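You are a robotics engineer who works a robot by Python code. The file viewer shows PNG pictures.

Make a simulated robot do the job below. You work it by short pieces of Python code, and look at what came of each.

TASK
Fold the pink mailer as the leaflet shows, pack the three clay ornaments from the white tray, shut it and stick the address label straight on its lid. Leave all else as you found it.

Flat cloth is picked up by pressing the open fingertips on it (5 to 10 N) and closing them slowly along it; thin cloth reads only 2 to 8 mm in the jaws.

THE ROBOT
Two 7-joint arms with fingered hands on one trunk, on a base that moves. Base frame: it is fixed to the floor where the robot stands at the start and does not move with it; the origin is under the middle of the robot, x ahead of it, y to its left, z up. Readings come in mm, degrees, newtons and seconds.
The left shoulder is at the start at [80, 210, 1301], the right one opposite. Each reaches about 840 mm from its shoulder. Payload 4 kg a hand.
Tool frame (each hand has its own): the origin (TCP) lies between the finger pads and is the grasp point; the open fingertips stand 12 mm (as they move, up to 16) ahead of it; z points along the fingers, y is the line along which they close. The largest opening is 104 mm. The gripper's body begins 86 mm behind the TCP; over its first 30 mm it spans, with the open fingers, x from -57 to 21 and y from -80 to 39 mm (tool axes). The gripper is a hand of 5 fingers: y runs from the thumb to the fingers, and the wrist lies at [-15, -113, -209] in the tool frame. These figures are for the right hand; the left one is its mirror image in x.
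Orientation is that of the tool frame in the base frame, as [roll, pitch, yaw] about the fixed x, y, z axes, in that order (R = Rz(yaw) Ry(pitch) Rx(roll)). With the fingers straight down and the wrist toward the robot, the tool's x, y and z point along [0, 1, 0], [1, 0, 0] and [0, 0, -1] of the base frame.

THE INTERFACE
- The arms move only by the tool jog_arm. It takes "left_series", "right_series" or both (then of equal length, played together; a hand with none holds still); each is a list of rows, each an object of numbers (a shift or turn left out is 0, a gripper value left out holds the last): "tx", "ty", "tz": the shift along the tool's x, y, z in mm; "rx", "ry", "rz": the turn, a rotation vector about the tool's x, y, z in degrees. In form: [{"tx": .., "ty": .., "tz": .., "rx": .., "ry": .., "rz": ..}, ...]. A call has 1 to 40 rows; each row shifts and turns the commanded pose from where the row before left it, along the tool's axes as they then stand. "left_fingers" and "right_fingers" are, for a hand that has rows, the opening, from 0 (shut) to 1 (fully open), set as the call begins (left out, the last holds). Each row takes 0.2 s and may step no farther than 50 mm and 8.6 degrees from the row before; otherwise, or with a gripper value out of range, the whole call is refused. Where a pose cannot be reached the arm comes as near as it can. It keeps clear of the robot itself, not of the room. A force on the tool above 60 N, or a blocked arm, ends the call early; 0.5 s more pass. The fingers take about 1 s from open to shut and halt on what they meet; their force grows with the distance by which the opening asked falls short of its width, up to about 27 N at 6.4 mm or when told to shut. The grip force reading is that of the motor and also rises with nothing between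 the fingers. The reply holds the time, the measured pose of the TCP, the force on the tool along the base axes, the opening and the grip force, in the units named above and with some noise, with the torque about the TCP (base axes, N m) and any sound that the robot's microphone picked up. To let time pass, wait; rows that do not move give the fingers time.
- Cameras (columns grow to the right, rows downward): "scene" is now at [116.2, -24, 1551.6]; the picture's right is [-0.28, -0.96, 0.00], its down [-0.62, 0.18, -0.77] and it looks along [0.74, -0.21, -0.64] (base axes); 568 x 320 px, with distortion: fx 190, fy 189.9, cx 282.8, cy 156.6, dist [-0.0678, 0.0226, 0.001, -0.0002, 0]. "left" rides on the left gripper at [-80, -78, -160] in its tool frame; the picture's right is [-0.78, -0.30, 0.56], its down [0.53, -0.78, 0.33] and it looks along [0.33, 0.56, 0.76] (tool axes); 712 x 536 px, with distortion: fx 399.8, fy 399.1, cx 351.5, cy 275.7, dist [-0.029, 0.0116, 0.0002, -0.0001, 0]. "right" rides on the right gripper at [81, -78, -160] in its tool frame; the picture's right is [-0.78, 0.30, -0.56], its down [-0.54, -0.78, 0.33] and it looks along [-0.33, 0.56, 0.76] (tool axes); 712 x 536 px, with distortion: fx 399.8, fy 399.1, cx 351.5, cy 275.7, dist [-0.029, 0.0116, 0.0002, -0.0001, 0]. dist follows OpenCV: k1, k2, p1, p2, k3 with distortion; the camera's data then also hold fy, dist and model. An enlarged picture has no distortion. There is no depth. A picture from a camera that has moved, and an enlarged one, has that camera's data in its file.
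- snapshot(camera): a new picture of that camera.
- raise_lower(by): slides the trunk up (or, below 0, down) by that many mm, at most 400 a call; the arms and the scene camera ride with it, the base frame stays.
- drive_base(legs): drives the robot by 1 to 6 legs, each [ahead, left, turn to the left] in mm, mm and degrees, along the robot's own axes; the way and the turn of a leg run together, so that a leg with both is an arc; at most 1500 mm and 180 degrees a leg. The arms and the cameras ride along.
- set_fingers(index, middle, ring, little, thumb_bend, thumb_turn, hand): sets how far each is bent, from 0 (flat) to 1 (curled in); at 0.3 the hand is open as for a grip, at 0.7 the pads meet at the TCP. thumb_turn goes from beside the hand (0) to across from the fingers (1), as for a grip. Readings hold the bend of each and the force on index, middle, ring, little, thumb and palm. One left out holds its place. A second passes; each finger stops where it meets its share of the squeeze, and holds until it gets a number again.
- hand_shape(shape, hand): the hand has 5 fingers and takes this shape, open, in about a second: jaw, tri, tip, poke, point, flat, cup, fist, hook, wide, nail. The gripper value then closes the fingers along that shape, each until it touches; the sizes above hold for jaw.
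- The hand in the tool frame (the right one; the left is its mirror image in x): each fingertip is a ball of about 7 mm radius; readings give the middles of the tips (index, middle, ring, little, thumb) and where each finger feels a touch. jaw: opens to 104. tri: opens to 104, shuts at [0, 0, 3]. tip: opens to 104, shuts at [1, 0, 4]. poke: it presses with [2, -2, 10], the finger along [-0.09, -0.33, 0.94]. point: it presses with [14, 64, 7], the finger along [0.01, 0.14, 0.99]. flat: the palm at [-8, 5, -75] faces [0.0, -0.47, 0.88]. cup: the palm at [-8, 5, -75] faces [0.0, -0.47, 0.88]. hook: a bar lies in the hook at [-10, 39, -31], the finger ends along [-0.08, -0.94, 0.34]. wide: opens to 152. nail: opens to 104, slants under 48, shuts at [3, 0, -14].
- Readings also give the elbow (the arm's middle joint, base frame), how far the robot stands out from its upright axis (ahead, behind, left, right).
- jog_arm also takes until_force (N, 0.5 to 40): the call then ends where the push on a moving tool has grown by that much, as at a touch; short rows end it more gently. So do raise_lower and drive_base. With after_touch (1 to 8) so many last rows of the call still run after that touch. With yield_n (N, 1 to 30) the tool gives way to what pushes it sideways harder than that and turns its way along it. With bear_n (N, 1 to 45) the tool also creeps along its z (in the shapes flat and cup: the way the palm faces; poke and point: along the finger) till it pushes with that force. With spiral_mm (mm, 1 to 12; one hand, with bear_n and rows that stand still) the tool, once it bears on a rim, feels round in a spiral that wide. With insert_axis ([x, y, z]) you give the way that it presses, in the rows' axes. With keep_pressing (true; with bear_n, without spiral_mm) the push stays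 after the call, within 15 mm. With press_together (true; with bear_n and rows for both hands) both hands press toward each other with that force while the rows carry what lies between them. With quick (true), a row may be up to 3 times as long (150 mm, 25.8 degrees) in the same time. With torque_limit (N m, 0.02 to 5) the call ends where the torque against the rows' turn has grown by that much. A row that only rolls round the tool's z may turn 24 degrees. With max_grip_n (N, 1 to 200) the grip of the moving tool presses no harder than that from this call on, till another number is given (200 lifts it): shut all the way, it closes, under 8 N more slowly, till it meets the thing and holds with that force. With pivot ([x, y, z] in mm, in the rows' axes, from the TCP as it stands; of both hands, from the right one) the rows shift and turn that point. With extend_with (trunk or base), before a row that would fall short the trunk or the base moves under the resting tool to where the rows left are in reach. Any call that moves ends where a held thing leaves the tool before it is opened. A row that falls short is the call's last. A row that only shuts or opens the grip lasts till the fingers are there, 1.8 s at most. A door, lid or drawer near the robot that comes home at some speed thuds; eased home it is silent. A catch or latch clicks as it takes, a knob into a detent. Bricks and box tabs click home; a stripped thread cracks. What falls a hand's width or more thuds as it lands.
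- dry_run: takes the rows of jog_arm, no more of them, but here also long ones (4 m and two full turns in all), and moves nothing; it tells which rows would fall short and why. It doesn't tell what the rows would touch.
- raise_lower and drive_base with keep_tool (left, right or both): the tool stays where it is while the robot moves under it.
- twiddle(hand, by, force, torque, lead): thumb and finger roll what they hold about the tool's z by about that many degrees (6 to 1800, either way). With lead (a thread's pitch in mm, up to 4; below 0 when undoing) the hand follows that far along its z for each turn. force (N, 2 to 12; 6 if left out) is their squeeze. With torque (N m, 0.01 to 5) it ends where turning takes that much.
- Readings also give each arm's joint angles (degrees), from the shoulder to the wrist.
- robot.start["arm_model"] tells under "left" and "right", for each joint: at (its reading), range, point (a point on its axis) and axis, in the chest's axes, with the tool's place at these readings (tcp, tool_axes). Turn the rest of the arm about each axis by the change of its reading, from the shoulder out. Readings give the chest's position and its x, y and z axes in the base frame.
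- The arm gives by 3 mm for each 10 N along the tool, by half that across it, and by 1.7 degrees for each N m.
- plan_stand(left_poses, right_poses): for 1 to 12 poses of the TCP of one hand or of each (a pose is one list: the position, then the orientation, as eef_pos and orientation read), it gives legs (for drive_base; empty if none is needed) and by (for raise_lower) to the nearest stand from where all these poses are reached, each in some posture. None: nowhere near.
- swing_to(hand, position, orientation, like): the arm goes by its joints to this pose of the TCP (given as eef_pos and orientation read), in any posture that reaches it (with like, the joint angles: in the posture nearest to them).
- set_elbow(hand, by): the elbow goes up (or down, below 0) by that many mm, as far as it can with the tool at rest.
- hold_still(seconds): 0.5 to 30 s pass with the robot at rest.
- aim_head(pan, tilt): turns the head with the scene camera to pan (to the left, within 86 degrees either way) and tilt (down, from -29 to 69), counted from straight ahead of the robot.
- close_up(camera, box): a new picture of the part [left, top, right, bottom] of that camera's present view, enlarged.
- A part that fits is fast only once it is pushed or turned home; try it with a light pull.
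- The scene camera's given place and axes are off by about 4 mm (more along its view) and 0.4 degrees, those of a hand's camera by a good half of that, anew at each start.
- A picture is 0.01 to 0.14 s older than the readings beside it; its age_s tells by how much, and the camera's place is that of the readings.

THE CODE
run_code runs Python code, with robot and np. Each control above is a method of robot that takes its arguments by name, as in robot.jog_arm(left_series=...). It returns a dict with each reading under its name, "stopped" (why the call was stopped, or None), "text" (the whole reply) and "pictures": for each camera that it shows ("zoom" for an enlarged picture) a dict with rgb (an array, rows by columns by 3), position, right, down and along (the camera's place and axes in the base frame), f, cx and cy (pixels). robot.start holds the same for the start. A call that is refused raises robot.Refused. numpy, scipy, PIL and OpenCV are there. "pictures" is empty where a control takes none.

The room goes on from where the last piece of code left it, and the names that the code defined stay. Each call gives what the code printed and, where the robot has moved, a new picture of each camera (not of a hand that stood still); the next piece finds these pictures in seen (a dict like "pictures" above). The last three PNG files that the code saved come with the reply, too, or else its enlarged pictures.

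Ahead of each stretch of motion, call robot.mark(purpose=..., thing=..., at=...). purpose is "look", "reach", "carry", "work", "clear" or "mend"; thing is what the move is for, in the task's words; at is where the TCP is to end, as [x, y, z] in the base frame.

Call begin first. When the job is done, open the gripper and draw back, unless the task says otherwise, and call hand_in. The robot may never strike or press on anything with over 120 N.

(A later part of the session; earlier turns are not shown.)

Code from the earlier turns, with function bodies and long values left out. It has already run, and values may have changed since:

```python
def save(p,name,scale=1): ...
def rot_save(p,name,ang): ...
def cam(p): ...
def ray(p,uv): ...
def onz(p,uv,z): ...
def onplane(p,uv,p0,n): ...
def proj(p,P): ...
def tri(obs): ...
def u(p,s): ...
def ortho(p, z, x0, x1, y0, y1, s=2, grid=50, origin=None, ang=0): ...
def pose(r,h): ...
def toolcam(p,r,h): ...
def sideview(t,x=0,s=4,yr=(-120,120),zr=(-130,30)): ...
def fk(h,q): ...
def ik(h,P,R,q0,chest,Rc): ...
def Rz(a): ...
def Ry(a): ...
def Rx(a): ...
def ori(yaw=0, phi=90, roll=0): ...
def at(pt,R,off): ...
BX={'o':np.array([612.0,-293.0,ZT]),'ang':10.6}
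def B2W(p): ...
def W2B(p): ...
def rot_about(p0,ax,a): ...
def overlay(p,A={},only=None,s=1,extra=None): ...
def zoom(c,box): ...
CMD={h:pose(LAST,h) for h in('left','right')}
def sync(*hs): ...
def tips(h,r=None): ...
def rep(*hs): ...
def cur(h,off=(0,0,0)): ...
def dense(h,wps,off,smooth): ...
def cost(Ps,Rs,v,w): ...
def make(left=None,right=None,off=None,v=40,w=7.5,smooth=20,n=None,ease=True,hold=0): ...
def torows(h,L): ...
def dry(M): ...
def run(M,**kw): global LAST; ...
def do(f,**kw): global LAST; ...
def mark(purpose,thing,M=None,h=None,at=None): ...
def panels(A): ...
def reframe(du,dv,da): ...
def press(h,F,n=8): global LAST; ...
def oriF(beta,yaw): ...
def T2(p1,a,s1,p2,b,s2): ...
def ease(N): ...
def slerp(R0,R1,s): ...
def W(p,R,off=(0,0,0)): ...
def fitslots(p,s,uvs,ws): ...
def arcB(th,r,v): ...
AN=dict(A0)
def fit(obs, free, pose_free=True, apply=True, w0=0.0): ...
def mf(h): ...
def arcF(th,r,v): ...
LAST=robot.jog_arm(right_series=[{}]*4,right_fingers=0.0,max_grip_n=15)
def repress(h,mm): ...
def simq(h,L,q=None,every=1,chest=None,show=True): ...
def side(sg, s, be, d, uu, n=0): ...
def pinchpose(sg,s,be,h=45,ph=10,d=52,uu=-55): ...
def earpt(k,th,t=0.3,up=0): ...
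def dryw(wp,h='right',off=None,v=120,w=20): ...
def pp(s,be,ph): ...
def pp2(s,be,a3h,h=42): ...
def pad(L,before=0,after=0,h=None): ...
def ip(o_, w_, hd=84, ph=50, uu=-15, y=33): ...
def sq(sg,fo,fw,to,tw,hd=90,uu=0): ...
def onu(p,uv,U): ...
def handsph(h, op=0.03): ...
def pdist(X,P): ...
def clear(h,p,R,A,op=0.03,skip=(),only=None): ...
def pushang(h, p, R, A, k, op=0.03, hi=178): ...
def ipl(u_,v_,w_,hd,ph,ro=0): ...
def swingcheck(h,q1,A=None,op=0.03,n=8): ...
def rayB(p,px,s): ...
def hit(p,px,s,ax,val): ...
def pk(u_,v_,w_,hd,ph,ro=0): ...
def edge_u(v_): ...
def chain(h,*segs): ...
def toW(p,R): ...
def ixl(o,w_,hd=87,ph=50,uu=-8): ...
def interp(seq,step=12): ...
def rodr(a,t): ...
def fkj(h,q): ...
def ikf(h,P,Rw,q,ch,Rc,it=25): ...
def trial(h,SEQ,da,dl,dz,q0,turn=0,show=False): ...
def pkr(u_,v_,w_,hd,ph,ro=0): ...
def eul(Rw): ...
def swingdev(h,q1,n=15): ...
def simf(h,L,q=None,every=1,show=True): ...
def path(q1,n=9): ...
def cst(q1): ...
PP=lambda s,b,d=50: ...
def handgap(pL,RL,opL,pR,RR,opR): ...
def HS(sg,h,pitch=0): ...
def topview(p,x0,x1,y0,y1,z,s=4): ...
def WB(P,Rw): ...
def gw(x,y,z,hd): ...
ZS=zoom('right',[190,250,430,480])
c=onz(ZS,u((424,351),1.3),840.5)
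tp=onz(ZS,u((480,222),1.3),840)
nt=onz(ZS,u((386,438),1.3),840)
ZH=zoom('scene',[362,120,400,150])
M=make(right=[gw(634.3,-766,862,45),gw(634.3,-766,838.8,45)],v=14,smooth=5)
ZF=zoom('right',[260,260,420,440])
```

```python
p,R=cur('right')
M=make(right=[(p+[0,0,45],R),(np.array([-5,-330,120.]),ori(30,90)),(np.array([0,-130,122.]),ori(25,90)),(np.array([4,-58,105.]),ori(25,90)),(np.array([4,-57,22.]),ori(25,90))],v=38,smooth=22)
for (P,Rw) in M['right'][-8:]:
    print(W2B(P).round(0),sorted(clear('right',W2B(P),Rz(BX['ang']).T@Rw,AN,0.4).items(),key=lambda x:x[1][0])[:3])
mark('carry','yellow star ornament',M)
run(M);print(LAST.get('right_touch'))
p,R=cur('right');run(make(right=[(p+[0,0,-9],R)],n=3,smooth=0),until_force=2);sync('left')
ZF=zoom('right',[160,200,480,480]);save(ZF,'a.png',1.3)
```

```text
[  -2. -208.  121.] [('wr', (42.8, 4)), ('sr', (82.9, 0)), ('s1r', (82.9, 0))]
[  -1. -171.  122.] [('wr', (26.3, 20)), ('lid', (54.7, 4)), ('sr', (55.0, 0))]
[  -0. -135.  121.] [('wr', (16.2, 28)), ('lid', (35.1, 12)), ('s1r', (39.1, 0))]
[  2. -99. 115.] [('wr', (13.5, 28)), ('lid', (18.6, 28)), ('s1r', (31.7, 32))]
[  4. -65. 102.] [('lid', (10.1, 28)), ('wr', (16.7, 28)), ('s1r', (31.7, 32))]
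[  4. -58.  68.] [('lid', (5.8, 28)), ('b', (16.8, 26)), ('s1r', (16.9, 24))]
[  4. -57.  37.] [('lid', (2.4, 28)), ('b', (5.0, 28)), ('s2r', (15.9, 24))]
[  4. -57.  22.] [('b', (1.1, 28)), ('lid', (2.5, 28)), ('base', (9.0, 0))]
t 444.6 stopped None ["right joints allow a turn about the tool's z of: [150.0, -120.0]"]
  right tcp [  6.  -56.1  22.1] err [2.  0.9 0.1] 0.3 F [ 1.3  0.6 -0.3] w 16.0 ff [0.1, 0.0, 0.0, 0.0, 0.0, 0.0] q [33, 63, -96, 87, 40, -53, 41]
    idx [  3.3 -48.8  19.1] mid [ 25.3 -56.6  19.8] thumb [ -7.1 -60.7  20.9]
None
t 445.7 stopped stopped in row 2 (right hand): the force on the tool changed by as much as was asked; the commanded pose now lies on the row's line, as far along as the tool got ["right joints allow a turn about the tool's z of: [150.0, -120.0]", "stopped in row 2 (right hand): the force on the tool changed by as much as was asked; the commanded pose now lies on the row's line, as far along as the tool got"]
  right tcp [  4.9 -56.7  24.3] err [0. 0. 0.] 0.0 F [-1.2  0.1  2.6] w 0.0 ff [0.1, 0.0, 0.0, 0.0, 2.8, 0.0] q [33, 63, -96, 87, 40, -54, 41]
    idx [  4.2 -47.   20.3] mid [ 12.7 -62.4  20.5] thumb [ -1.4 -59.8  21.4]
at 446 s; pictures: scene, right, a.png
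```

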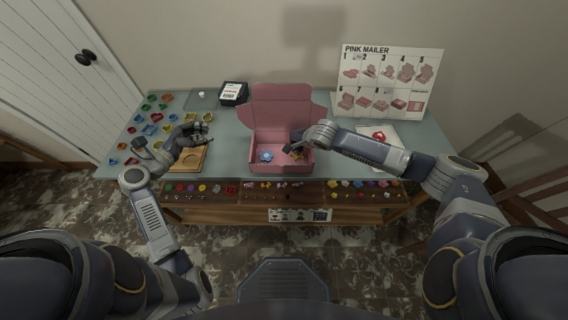

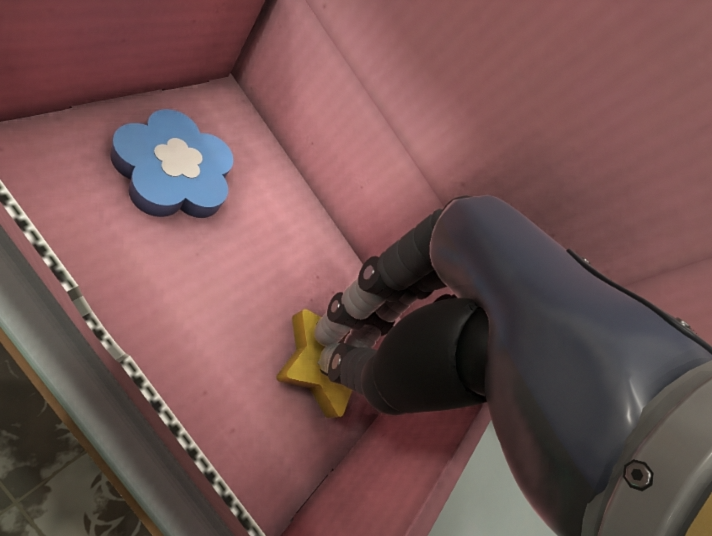

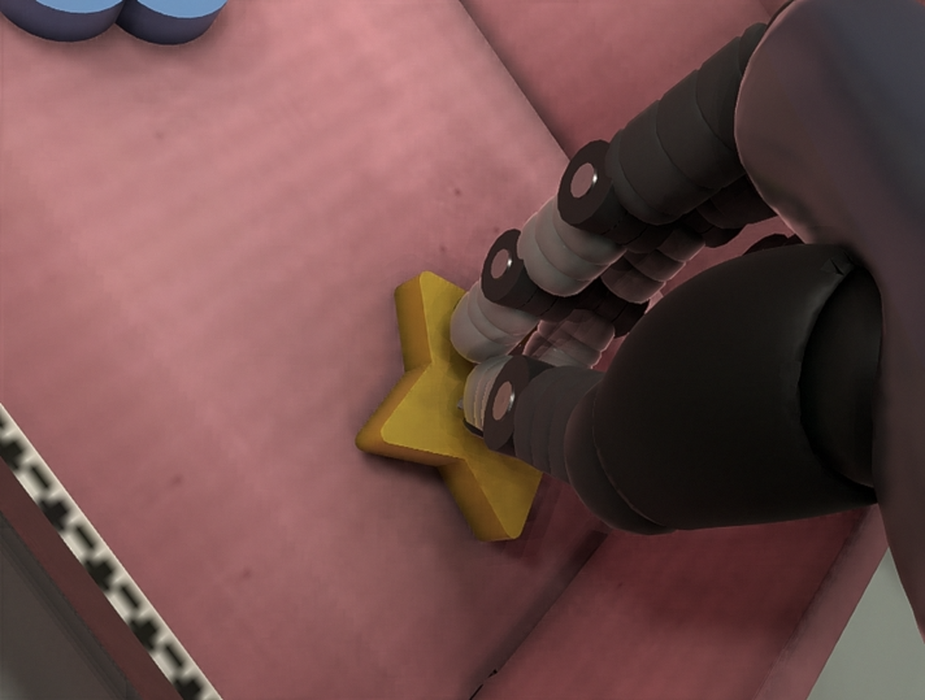

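```python
p,R=cur('right')
M=make(right=[(p+[-4,0,85],R),(np.array([0,-230,120.]),ori(0,90)),gw(730,-670,920,-18),gw(746,-696.5,880,-21)],v=44,smooth=22)
Q=simf('right',M['right'],every=4)
mark('clear','yellow star ornament',at=M['right'][2][0])
run({'right':M['right'][:3]})
mark('reach','red heart ornament',M)
run({'right':M['right'][3:]},right_fingers=0.62)
ZS=zoom('right',[190,250,430,480]);save(ZS,'a.png',1.3)
zc=zoom('scene',[245,130,320,180]);save(zc,'c.png',2)
```

```text
0 [  4. -57.  47.] [33, 66, -94, 89, 43, -56, 40] e 0.0 elbow [-237. -381.  268.]
4 [   0. -166.  116.] [49, 72, -89, 100, 47, -67, 46] e 0.0 elbow [-283. -443.  296.]
8 [  52. -317.  107.] [56, 72, -86, 86, 45, -67, 49] e 0.0 elbow [-314. -464.  297.]
12 [ 106. -419.   57.] [50, 70, -85, 60, 42, -58, 50] e 0.0 elbow [-290. -444.  287.]
t 447.0 stopped None ["right joints allow a turn about the tool's z of: [160.0, -170.0]"]
  right tcp [  1.2 -84.1 110.2] err [ 0.5  0.2 -0.8] 0.4 F [-0.4  0.2  0.4] w 0.0 ff [0.1, 0.0, 0.0, 0.0, 0.0, 0.0] q [38, 71, -89, 97, 48, -64, 42]
    idx [  1.1 -74.5 106.8] mid [  7.  -91.1 107.3] thumb [ -2.  -85.7 108.1]
t 450.2 stopped None ["right joints allow a turn about the tool's z of: [70.0, -80.0]"]
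  right tcp [ 105.2 -419.6   55.8] err [-1.3 -1.  -1.2] 0.4 F [ 0.3 -0.2 -0.6] w 64.5 ff [0.0, 0.0, 0.0, 0.0, 0.0, 0.1] q [51, 70, -84, 61, 42, -58, 50]
    idx [ 144.2 -432.4   51.1] mid [ 135.  -446.5   51. ] thumb [  69.4 -397.9   52.5]
at 450 s; pictures: scene, right, a.png, c.png
```

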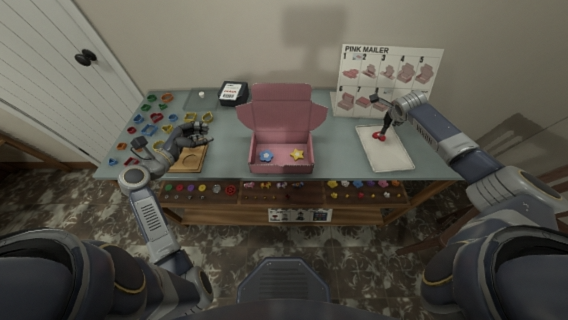

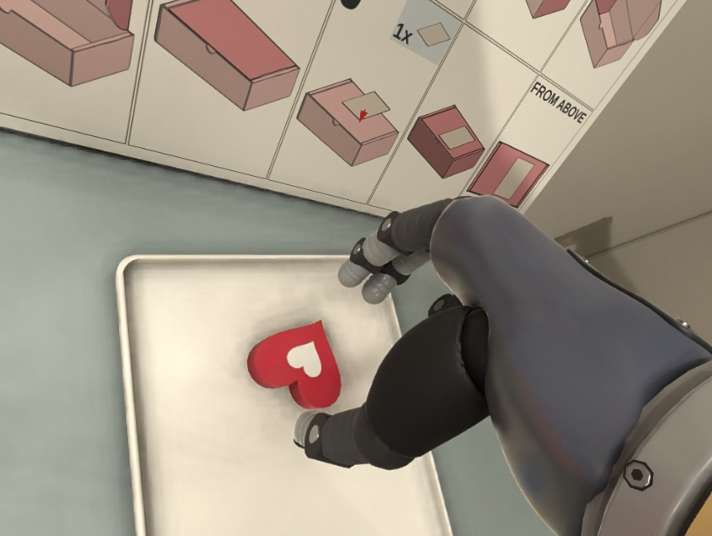

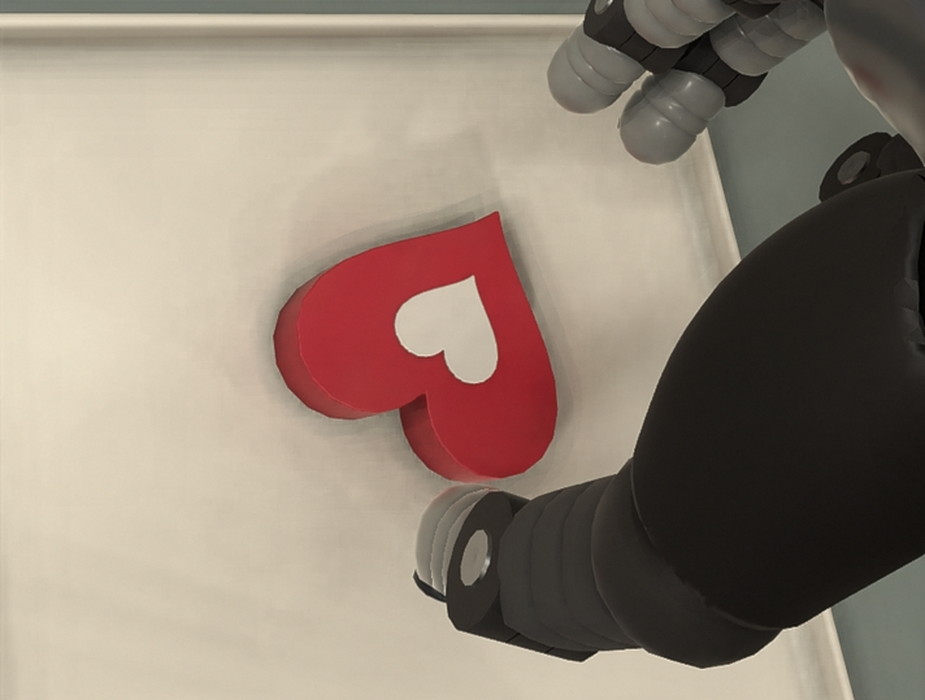

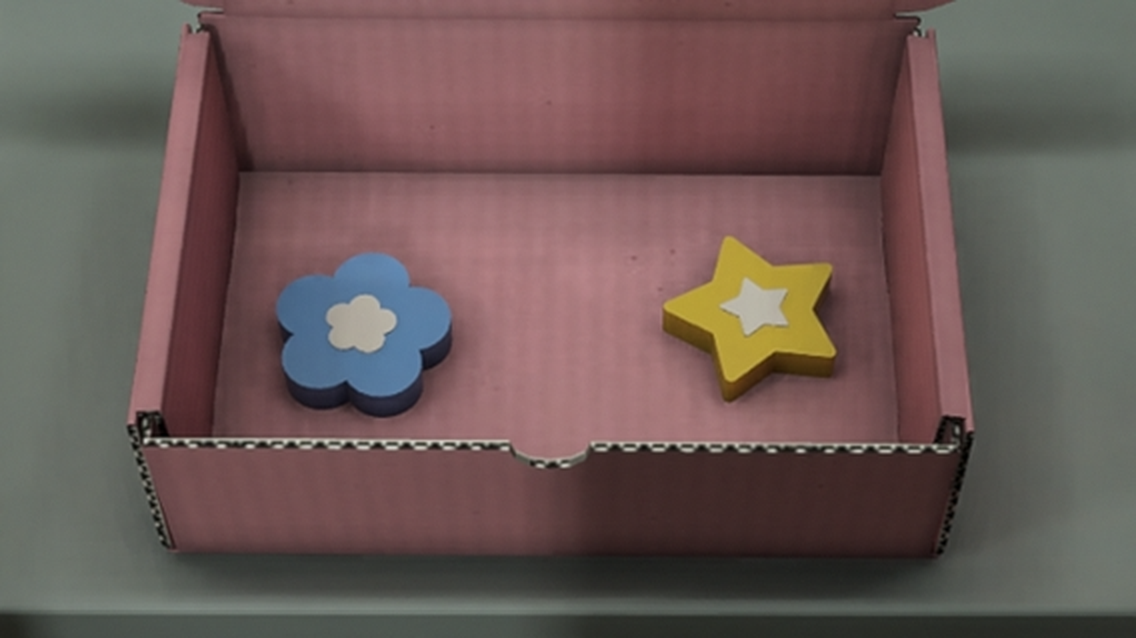

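```python
tp=onz(ZS,u((497,212),1.3),840.3);nt=onz(ZS,u((425,394),1.3),840.3);a=np.degrees(np.arctan2(*(tp-nt)[1::-1]));e=(tp-nt)/np.linalg.norm(tp-nt)
c=(nt-9*e+tp+1*e)/2;err=np.array(LAST['right_eef_pos'])-CMD['right'][0];print(tp,nt,a,c,err)
print([W2B(onz(zc,u(px,2),839.5)).round() for px in((451,315),(663,305),(361,322),(757,305))])
c=c-err
M=make(right=[gw(c[0],c[1],860,a),gw(c[0],c[1],837.8-err[2],a)],v=14,smooth=5)
mark('reach','red heart ornament',M)
run(M,right_fingers=0.55)
run({'right':[CMD['right']]*8},right_fingers=0.0,max_grip_n=12);print(LAST.get('right_touch'),LAST['right_fingertips'],LAST['right_eef_pos'])
ZF=zoom('right',[260,260,420,440]);save(ZF,'a.png',1.3)
```

```text
[ 771.7 -705.   840.3] [ 736.  -691.3  840.3] -20.875053101387703 [ 750.1 -696.7  840.3] [-1.1 -1.2 -1.2]
[array([ 2., 33., 16.]), array([  5., -32.,  16.]), array([-1., 61., 16.]), array([  6., -61.,  16.])]
t 451.6 stopped None ["right joints allow a turn about the tool's z of: [60.0, -70.0]"]
  right tcp [ 110.9 -419.    14.4] err [-0.9 -0.4 -1.6] 0.5 F [-0.3 -0.  -0.5] w 57.3 ff [0.0, 0.1, 0.1, 0.0, 0.0, 0.0] q [49, 66, -85, 55, 40, -53, 50]
    idx [ 146.1 -429.1   10.1] mid [ 137.6 -444.4   10.7] thumb [  79.6 -401.1   11.5]
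t 454.1 stopped None ["right joints allow a turn about the tool's z of: [60.0, -70.0]"]
  right tcp [ 110.8 -418.9   14.7] err [-1.  -0.4 -1.3] 0.5 F [-0.1  1.1 -0.8] w 30.5 ff [3.5, 4.0, 0.0, 0.0, 7.6, 0.0] q [49, 66, -85, 55, 40, -53, 50]
    idx [ 133.4 -422.    10.6] mid [ 124.4 -438.1   10.6] thumb [  89.7 -406.5   11.5]
[[5.4, 18.4, 4.3], [-6.4, 17.7, 4.4], None, None, [-0.4, -21.3, 3.4]] [[8.9, 21.0, 4.1], [-9.5, 21.5, 4.0], [-24.8, -4.9, -64.6], [-36.2, -5.8, -69.6], [-0.1, -24.5, 3.3]] [750.3, -696.1, 837.7]
at 454 s; pictures: scene, right, a.png
```

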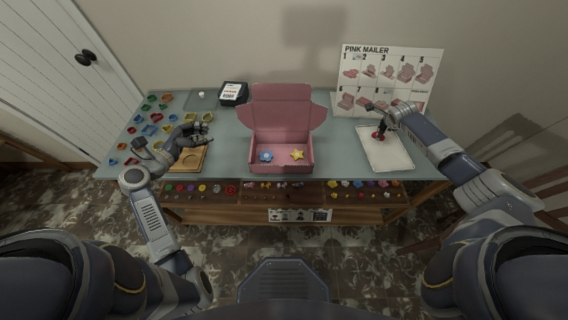

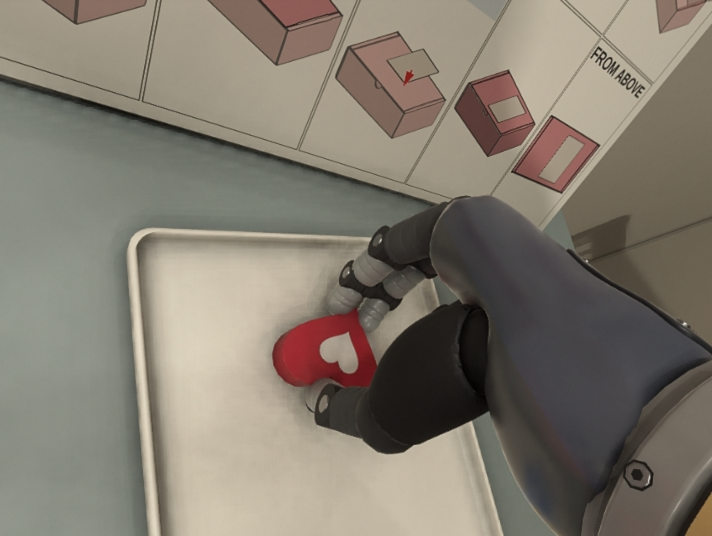

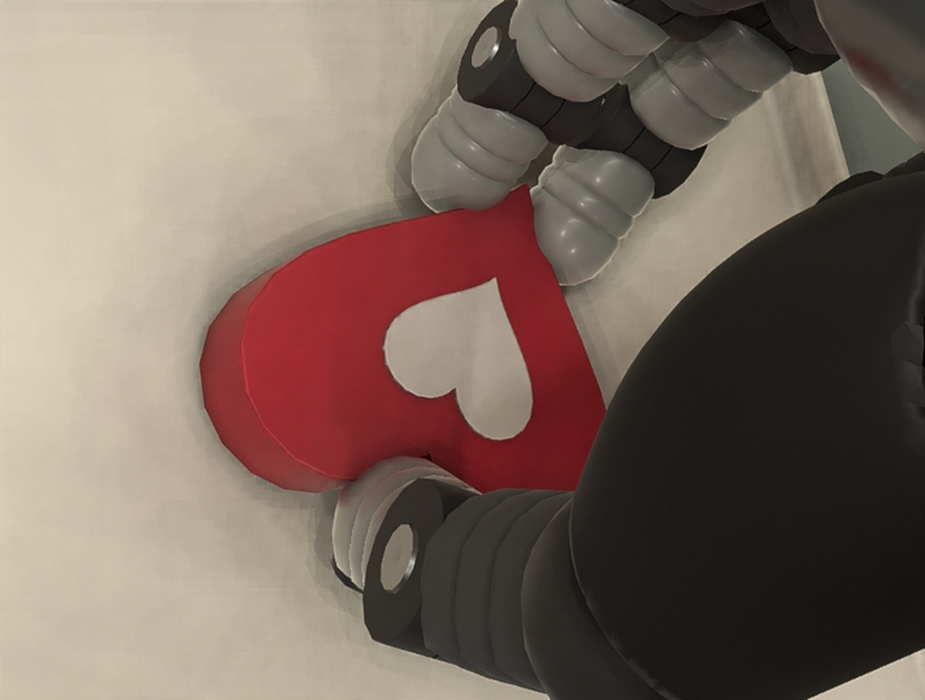

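```python
p,R=cur('right')
M=make(right=[(p+[0,0,45],R),(np.array([15,-290,120.]),ori(-12,90)),(np.array([5,-90,122.]),ori(0,90)),(np.array([14,0,105.]),ori(0,90)),(np.array([18,0.5,20.]),ori(0,90))],v=36,smooth=22)
for (P,Rw) in M['right'][-10:]:
    print(W2B(P).round(0),sorted(clear('right',W2B(P),Rz(BX['ang']).T@Rw,AN,0.3).items(),key=lambda x:x[1][0])[:2])
mark('carry','red heart ornament',M)
run(M);print(LAST.get('right_touch'))
if LAST.get('right_touch'):
    p,R=cur('right');run(make(right=[(p+[0,0,-8],R)],n=3,smooth=0),until_force=2);sync('left')
ZF=zoom('right',[100,150,480,500]);save(ZF,'a.png',1.3)
```

```text
[  11. -204.  121.] [('wr', (42.4, 4)), ('sr', (92.6, 32))]
[   9. -170.  121.] [('wr', (23.6, 4)), ('sr', (63.5, 0))]
[   7. -135.  122.] [('wr', (24.7, 4)), ('lid', (35.7, 4))]
[   6. -101.  122.] [('lid', (26.1, 4)), ('wr', (26.4, 12))]
[  7. -67. 118.] [('lid', (24.1, 4)), ('wr', (25.3, 28))]
[ 11. -33. 111.] [('lid', (20.1, 4)), ('wr', (30.7, 28))]
[14. -3. 97.] [('lid', (15.1, 4)), ('b', (34.3, 2))]
[16.  0. 63.] [('lid', (9.5, 4)), ('b', (15.3, 3))]
[17.  0. 34.] [('b', (5.2, 4)), ('lid', (5.4, 20))]
[18.  1. 20.] [('b', (4.0, 4)), ('lid', (6.6, 28))]
t 458.8 stopped None ["right joints allow a turn about the tool's z of: [90.0, -130.0]"]
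  right tcp [17.   0.4 20.1] err [-1.  -0.1  0.1] 0.2 F [-1.1  0.3 -0.3] w 28.2 ff [6.4, 6.4, 0.1, 0.1, 11.5, 0.0] q [14, 63, -91, 78, 28, -71, 75]
    idx [38.   9.3 15.9] mid [38.5 -9.1 16. ] thumb [-6.5  1.  17.6]
[[5.4, 18.0, 3.8], [-5.7, 17.7, 4.6], None, None, [0.0, -20.1, 3.3]]
t 460.2 stopped stopped in row 3 (right hand): the force on the tool changed by as much as was asked; the commanded pose now lies on the row's line, as far along as the tool got ["right joints allow a turn about the tool's z of: [90.0, -130.0]", "stopped in row 3 (right hand): the force on the tool changed by as much as was asked; the commanded pose now lies on the row's line, as far along as the tool got"]
  right tcp [18.3 -0.3 13.8] err [0. 0. 0.] 0.0 F [ 0.4 -0.6 -0.4] w 29.6 ff [6.8, 7.1, 0.0, 0.0, 10.2, 0.0] q [14, 62, -92, 78, 27, -70, 75]
    idx [39.3  8.5  9.7] mid [39.  -8.4 10.1] thumb [-7.3  0.5 10.9]
at 460 s; pictures: scene, right, a.png
```

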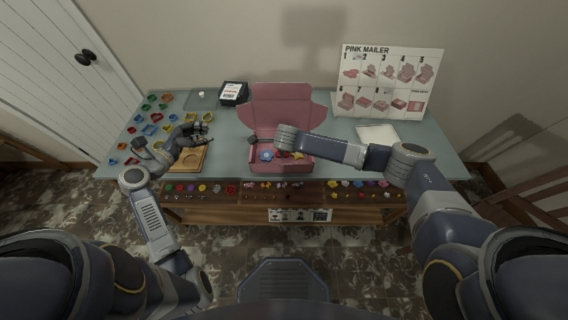

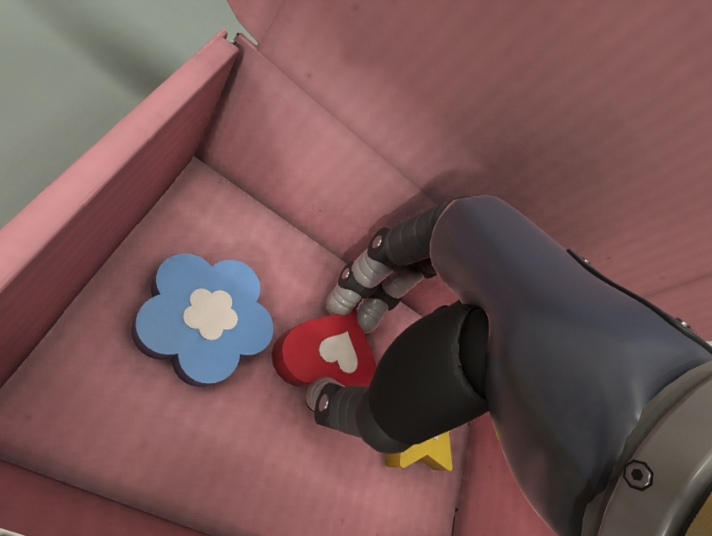

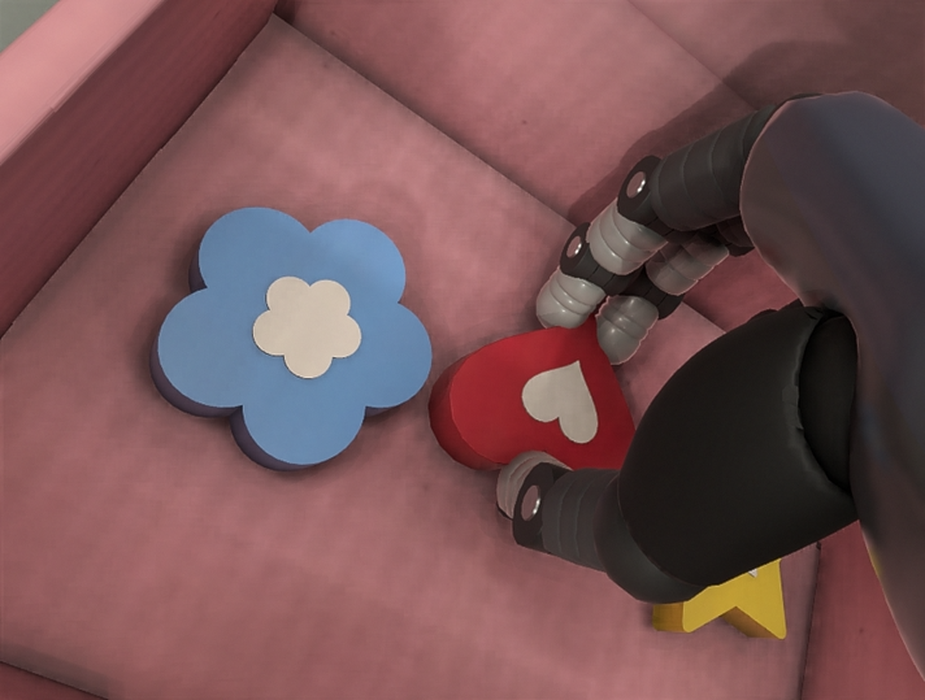

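```python
p,R=cur('right')
M=make(right=[(p+[-3,0,60],R),(np.array([-20,-12,150.]),ori(0,90)),(np.array([-10,-12,250.]),ori(0,92))],v=38,smooth=20)
M['right']=pad(M['right'],2,0,'right')
mark('clear','red heart ornament',M)
run(M,right_fingers=0.47,max_grip_n=200)
do('hand_shape',shape='jaw',hand='right');rep()
zc=zoom('scene',[225,75,345,185]);save(overlay(zc,AN,s=2.4,only=['f','b','lid','wl','wr','sl','sr','tuck']),'c.png')
```

```text
t 463.4 stopped None ["right joints allow a turn about the tool's z of: [100.0, -140.0]"]
  right tcp [-11.1 -12.3 249.9] err [-1.1 -0.3 -0.1] 0.3 F [-0.1 -1.   1.2] w 48.6 ff [0.1, 0.0, 0.0, 0.0, 0.0, 0.0] q [14, 86, -70, 92, 51, -98, 67]
    idx [ 20.5  -2.5 244.9] mid [ 20.9 -21.7 245.3] thumb [-43.7 -12.5 248.1]
t 464.3 stopped None []
  left tcp [-19.  240.7 166.6] err [0. 0. 0.] 0.0 F [-0.3 -0.8  0.9] w 44.5 ff [0.1, 0.0, 0.0, 0.0, 0.0, 0.0] q [46, 6, -12, 103, 67, -64, 19]
    idx [  9.2 249.9 170.9] mid [  6.5 253.8 155. ] thumb [-44.6 225.  166.8]
  right tcp [-10.8 -12.5 249.5] err [-0.8 -0.5 -0.5] 0.3 F [0.2 0.3 0. ] w 101.2 ff [0.0, 0.1, 0.1, 0.1, 0.0, 0.0] q [14, 85, -70, 92, 51, -98, 67]
    idx [ 47.4  -6.2 244.5] mid [ 48.3 -23.4 243.8] thumb [-70.  -13.4 249.8]
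at 464 s; pictures: scene, right, c.png
```

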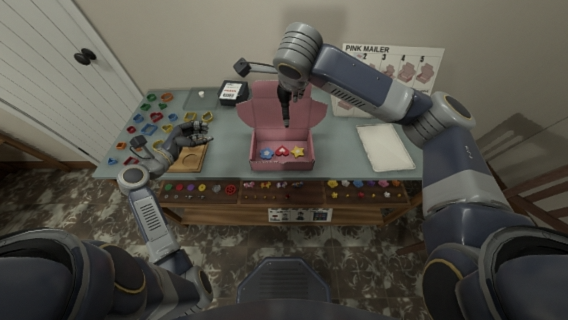

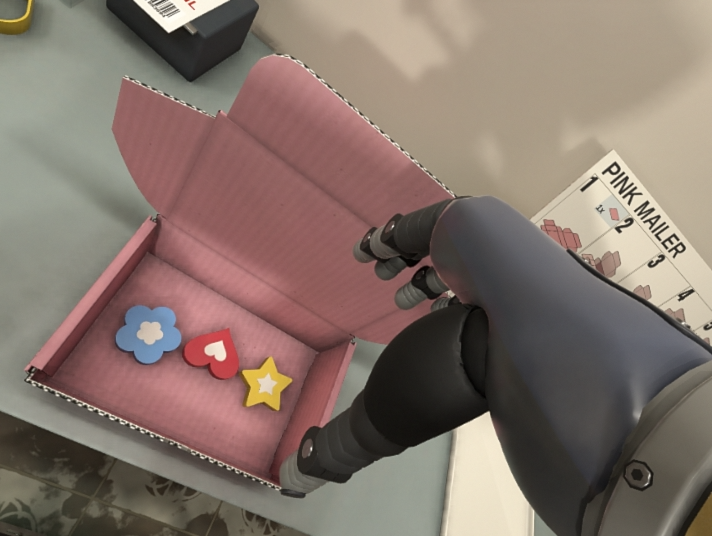

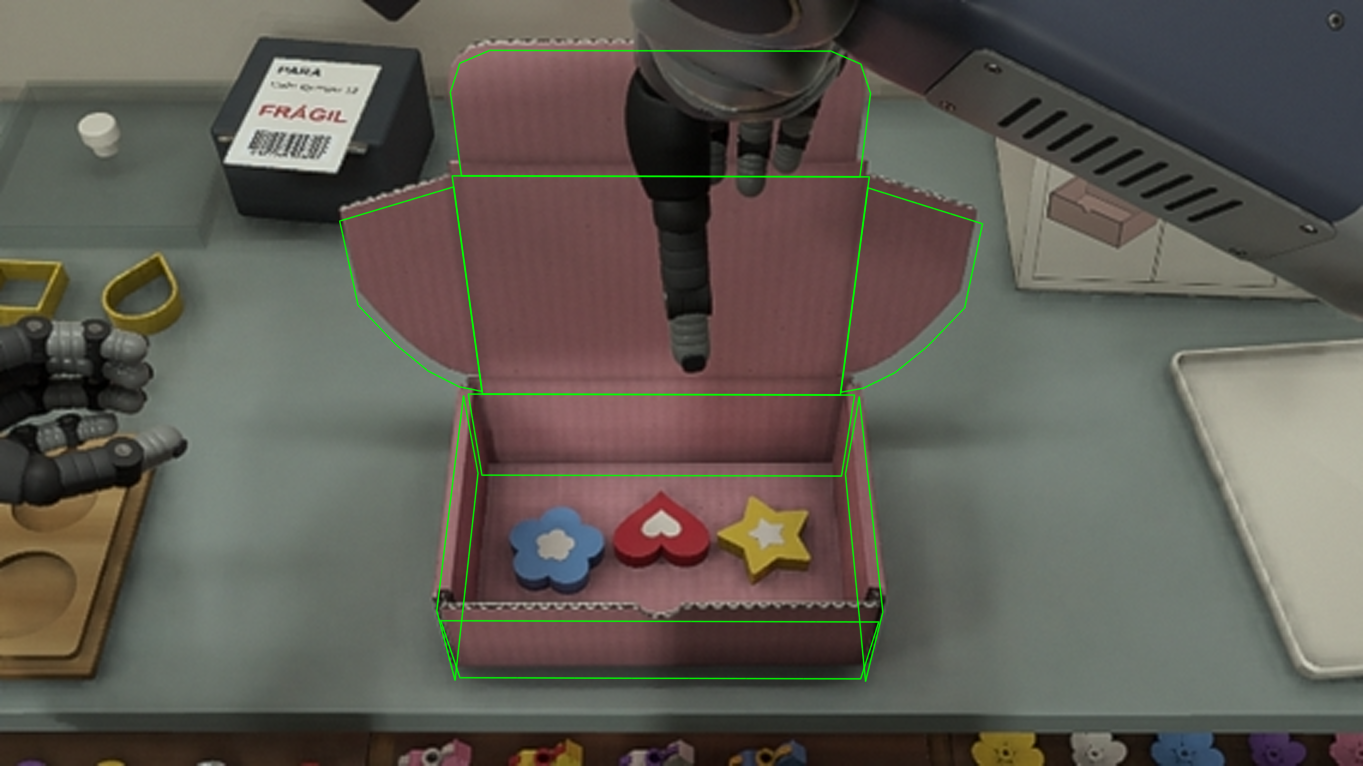

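```python
pr=seen['right']
obs=[(zc,2.4,'f',2,(445,605)),(zc,2.4,'f',3,(876,605)),(zc,2.4,'b',3,(852,378)),(zc,2.4,'b',2,(469,377)),(zc,2.4,'lid',2,(452,161)),(zc,2.4,'lid',3,(866,162)),(zc,2.4,'wl',5,(342,210)),(zc,2.4,'wr',5,(977,210)),
(pr,1,'f',2,(28,379)),(pr,1,'lid',2,(219,111)),(pr,1,'wl',5,(124,77)),(pr,1,'b',2,(157,216)),(pr,1,'b',3,(353,338))]
fit(obs,['f','b','lid','wl','wr']);print(BX)
def lidframe(A=None):
    A=A or AN;P=panels(A)['lid'];H=(P[0]+P[1])/2;T=(P[2]+P[3])/2;a=(T-H)/np.linalg.norm(T-H);return H,T,a,np.cross([0,1,0],a)*1   # n: outward (back) normal
H,T,a,nb=lidframe();print(H,T,a,nb)
phi=np.degrees(np.arctan2(a[2],-a[0]))
def flaphold(sg,d,up=0): return (T+a*(d+3+up)+[0,sg*12,0],ori(0,phi))
M=make(right=[(np.array([20,-12,300.]),ori(0,92)),flaphold(-1,20,62),flaphold(-1,20)],v=30,smooth=16)
Q=simf('right',M['right'],show=False)
for (P,Rw),q in zip(M['right'],Q): print(W2B(P).round(0),q.round().astype(int).tolist(),sorted(clear('right',W2B(P),Rz(BX['ang']).T@Rw,AN,0.4).items(),key=lambda x:x[1][0])[:1])
def wingpose(sg,g,h,op=0.7,r=46,al=96,A=None):
    H,T,a,nb=lidframe(A);o=np.array([0,sg,0.]);g=np.radians(g);d=o*np.cos(g)-nb*np.sin(g);n=nb*np.cos(g)+o*np.sin(g)
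    c=H+a*al+o*101.5+r*d+7.7*n;R=HS(sg,h,8)
    return c-R@np.array([sg*2.5,7+52*op,4]),R
for g,h in((0,68),(20,62),(45,55),(70,46),(90,38),(110,30),(135,20),(163,10)):
    p,R=wingpose(1,g,h);print(g,p.round(),pushang('left',p,R,AN,'wl',0.7,hi=179) if 0 else '',[(k,v) for k,v in clear('left',p,R,{**AN,'wl':g},0.7).items() if k in('wl','lid','tuck','s1l','f')],handgap(p,R,.7,*flaphold(-1,20),0.0))
```

```text
pose [28.3  1.1  0.3] {'f': 70.3, 'b': 100.5, 'lid': -16.3, 'wl': -1.2, 'wr': 0.9} res [1.3 1.1 1.3 1.4 0.9 1.2 1.3 0.4 1.5 2.2 0.4 1.7 2.7]
{'o': array([ 596.9, -296.5,  823. ]), 'ang': np.float64(10.166033436991725)}
[58.6  0.  69.5] [ 72.8   0.  208.2] [0.1 0.  1. ] [ 1.   0.  -0.1]
[-27. -13. 260.] [14, 87, -69, 88, 52, -98, 64] [('tuck', (53.3, 4))]
[ -5. -12. 279.] [12, 89, -67, 82, 53, -97, 60] [('tuck', (39.3, 2))]
[ 18. -12. 296.] [10, 92, -66, 75, 54, -95, 56] [('tuck', (30.1, 2))]
[ 45. -12. 297.] [7, 93, -66, 66, 55, -92, 51] [('tuck', (13.2, 0))]
[ 73. -12. 292.] [4, 94, -67, 55, 55, -89, 45] [('tuck', (18.1, 0))]
[ 79. -12. 266.] [4, 91, -68, 55, 55, -87, 45] [('tuck', (20.3, 0))]
[ 76. -12. 242.] [5, 88, -69, 57, 53, -85, 47] [('tuck', (20.3, 0))]
[ 75. -12. 231.] [5, 87, -69, 58, 53, -85, 48] [('tuck', (20.3, 0))]
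0 [ 34. 135. 167.]  [('f', (121.0, 34)), ('lid', (38.0, 0)), ('tuck', (53.5, 0)), ('wl', (-0.2, 0)), ('s1l', (72.1, 24))] (143, (32, 34))
20 [ 20. 130. 169.]  [('f', (113.5, 34)), ('lid', (38.2, 0)), ('tuck', (53.6, 0)), ('wl', (-0.4, 0)), ('s1l', (72.7, 24))] (140, (32, 34))
45 [  4. 118. 171.]  [('f', (101.3, 41)), ('lid', (38.5, 0)), ('tuck', (53.2, 0)), ('wl', (-0.6, 0)), ('s1l', (68.3, 24))] (134, (32, 34))
70 [ -6.  97. 172.]  [('f', (80.6, 40)), ('lid', (38.8, 0)), ('tuck', (52.3, 0)), ('wl', (-0.6, 0)), ('s1l', (60.5, 24))] (120, (32, 34))
90 [ -7.  77. 173.]  [('f', (66.5, 40)), ('lid', (39.0, 0)), ('tuck', (51.3, 0)), ('wl', (-0.5, 0)), ('s1l', (55.4, 24))] (106, (32, 34))
110 [ -2.  57. 173.]  [('f', (62.2, 39)), ('lid', (38.2, 0)), ('tuck', (50.0, 0)), ('wl', (-0.4, 0)), ('s1l', (53.2, 24))] (91, (32, 34))
135 [ 12.  35. 172.]  [('f', (61.3, 40)), ('lid', (30.2, 0)), ('tuck', (43.9, 0)), ('wl', (-0.3, 0)), ('s1l', (54.1, 26))] (73, (32, 32))
163 [ 37.  18. 170.]  [('f', (61.7, 41)), ('lid', (13.0, 0)), ('tuck', (33.0, 0)), ('wl', (-0.2, 0)), ('s1l', (57.8, 28))] (55, (32, 32))
at 464 s; pictures: none, as the robot has not moved
```

```python
obs2=obs+[(zc,2.4,'sl',0,(455,666)),(zc,2.4,'sr',0,(868,666)),(zc,2.4,'sl',1,(436,598)),(zc,2.4,'sr',1,(885,597)),(pr,1,'sl',1,(27,369)),(pr,1,'sl',2,(150,218))]
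fit(obs2,['f','b','lid','wl','wr']);print(BX)
save(overlay(pr,AN,s=1.6,only=['f','b','lid','wl','wr','sl','sr','tuck','base']),'b.png')
H,T,a,nb=lidframe();phi=np.degrees(np.arctan2(a[2],-a[0]));print(H,T,phi)
```

```text
pose [-19.3  -0.1   0. ] {'f': 85.4, 'b': 84.9, 'lid': -0.5, 'wl': -1.4, 'wr': 0.9} res [2.1 1.2 1.1 1.3 0.9 0.9 1.6 0.1 2.  2.  0.5 1.6 3.1 0.1 2.9 0.9 2.8 3.9
 2.5]
{'o': array([ 577.9, -300. ,  823. ]), 'ang': np.float64(10.172770561734797)}
[77.4  0.  70.4] [ 91.1   0.  209.1] 95.64403197862833
at 464 s; pictures: b.png
```

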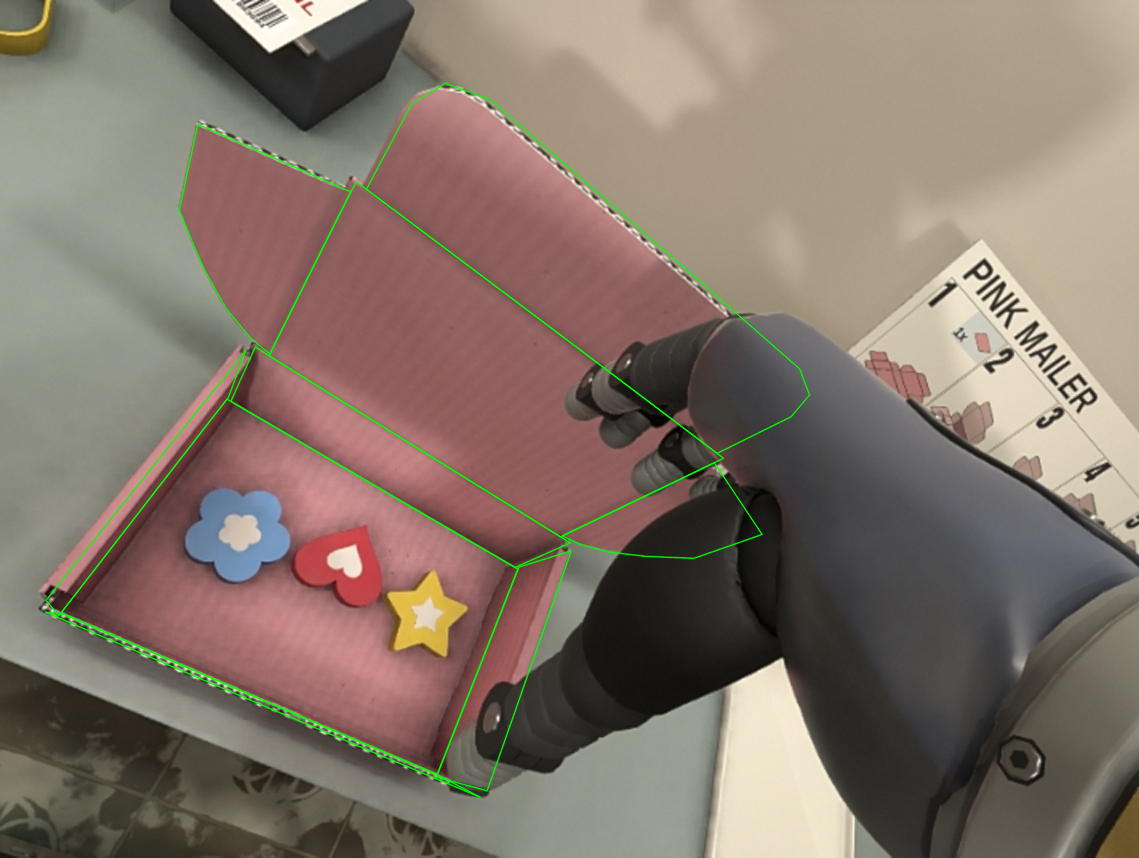

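```python
def flaphold(v_,d,up=0): return (T+a*(d+3+up)+[0,v_,0],ori(0,phi))
p0,R0=wingpose(1,0,68)
MR=make(right=[(np.array([20,-5,302.]),ori(0,92)),flaphold(8,18,64),flaphold(8,18)],v=28,smooth=16)
ML=make(left=[(p0+[16,45,0],R0),(p0+[10,0,0],R0)],n=len(MR['right']),smooth=16)
M={**MR,**ML};simf('left',M['left'],every=4);simf('right',M['right'],every=4)
print([sorted(clear('left',W2B(P),Rz(BX['ang']).T@Rw,AN,0.7).items(),key=lambda x:x[1][0])[0] for P,Rw in M['left']])
print([sorted(clear('right',W2B(P),Rz(BX['ang']).T@Rw,AN,0.4).items(),key=lambda x:x[1][0])[0] for P,Rw in M['right']])
mark('reach','lid flap of the mailer, to hold it',M,'right')
run(M,left_fingers=0.7,right_fingers=0.36,max_grip_n=200)
run({'right':[CMD['right']]},right_fingers=0.0)
p,R=cur('right');run(make(right=[(p-7*a,R)],n=3,smooth=0,hold=1));print(LAST.get('right_touch'))
zc=zoom('scene',[215,75,345,185]);save(overlay(zc,AN,s=2.4,only=['f','b','lid','wl','wr','sl','sr','tuck']),'c.png')
```

```text
0 [-18. 234. 167.] [44, 7, -13, 102, 67, -62, 20] e 0.3 elbow [-453.  224.   89.]
4 [ 50. 192. 168.] [36, 17, -18, 88, 74, -51, 19] e 0.0 elbow [-411.  254.   97.]
8 [ 63. 135. 168.] [29, 17, -21, 87, 72, -43, 22] e 0.1 elbow [-406.  248.   96.]
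0 [-11. -11. 261.] [13, 87, -69, 88, 52, -98, 65] e 0.0 elbow [-177. -299.  365.]
4 [ 74.   4. 296.] [4, 94, -67, 60, 55, -92, 50] e 0.0 elbow [-166. -250.  400.]
8 [ 93.   8. 230.] [2, 87, -70, 56, 52, -84, 49] e 0.2 elbow [-166. -244.  368.]
[('wl', (101.8, 0)), ('wl', (82.9, 0)), ('wl', (64.8, 0)), ('wl', (48.3, 0)), ('wl', (35.2, 0)), ('wl', (26.3, 0)), ('wl', (13.8, 0)), ('wl', (9.4, 16)), ('wl', (8.5, 16))]
[('tuck', (55.4, 4)), ('tuck', (47.9, 2)), ('tuck', (40.2, 2)), ('tuck', (22.5, 0)), ('tuck', (10.7, 0)), ('tuck', (20.3, 0)), ('tuck', (20.3, 0)), ('tuck', (20.3, 0)), ('tuck', (20.3, 16))]
t 466.6 stopped None ["left joints allow a turn about the tool's z of: [110.0, -170.0]", "right joints allow a turn about the tool's z of: [60.0, -80.0]"]
  right tcp [ 92.2   8.7 230.6] err [-0.9  0.7  0.6] 0.2 F [ 0.4  0.2 -0.2] w 38.7 ff [0.1, 0.0, 0.1, 0.0, 0.0, 0.0] q [2, 86, -69, 57, 51, -85, 49]
    idx [117.   14.7 223.9] mid [117.6  -2.  224.2] thumb [ 66.1   8.4 230.2]
  left tcp [ 61.7 134.3 166.2] err [-1.2 -0.3 -2. ] 0.2 F [0.3 0.6 0.5] w 69.3 ff [0.0, 0.0, 0.0, 0.0, 0.1, 0.1] q [29, 16, -19, 87, 72, -43, 21]
    idx [103.2 145.8 172.3] mid [102.9 148.2 154.9] thumb [ 22.3 116.4 166.1]
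t 468.7 stopped None ["right joints allow a turn about the tool's z of: [60.0, -80.0]"]
  right tcp [ 92.3   7.1 230.9] err [-0.8 -0.9  0.9] 0.2 F [-0.3 -0.2 -0.3] w 0.3 ff [8.1, 4.5, 3.3, 0.4, 16.3, 0.0] q [2, 86, -69, 57, 51, -85, 49]
    idx [ 96.6  12.2 227.3] mid [ 95.   -3.4 226.4] thumb [ 83.2   7.3 230.3]
t 469.9 stopped None ["right joints allow a turn about the tool's z of: [60.0, -80.0]"]
  right tcp [ 92.1   7.2 227.6] err [-0.4 -0.8  4.5] 0.4 F [ 0.3 -1.7 10.1] w 0.2 ff [13.0, 7.6, 4.3, 0.0, 25.3, 0.1] q [3, 86, -69, 57, 50, -84, 49]
    idx [ 96.3  12.4 224.1] mid [ 94.2  -3.5 223.9] thumb [ 84.1   7.5 226.2]
[[6.0, 0.6, 2.4], [-10.4, -1.6, 2.1], [-26.6, -2.6, 0.4], None, [0.5, -3.5, 1.5]]
at 470 s; pictures: scene, right, left, c.png
```

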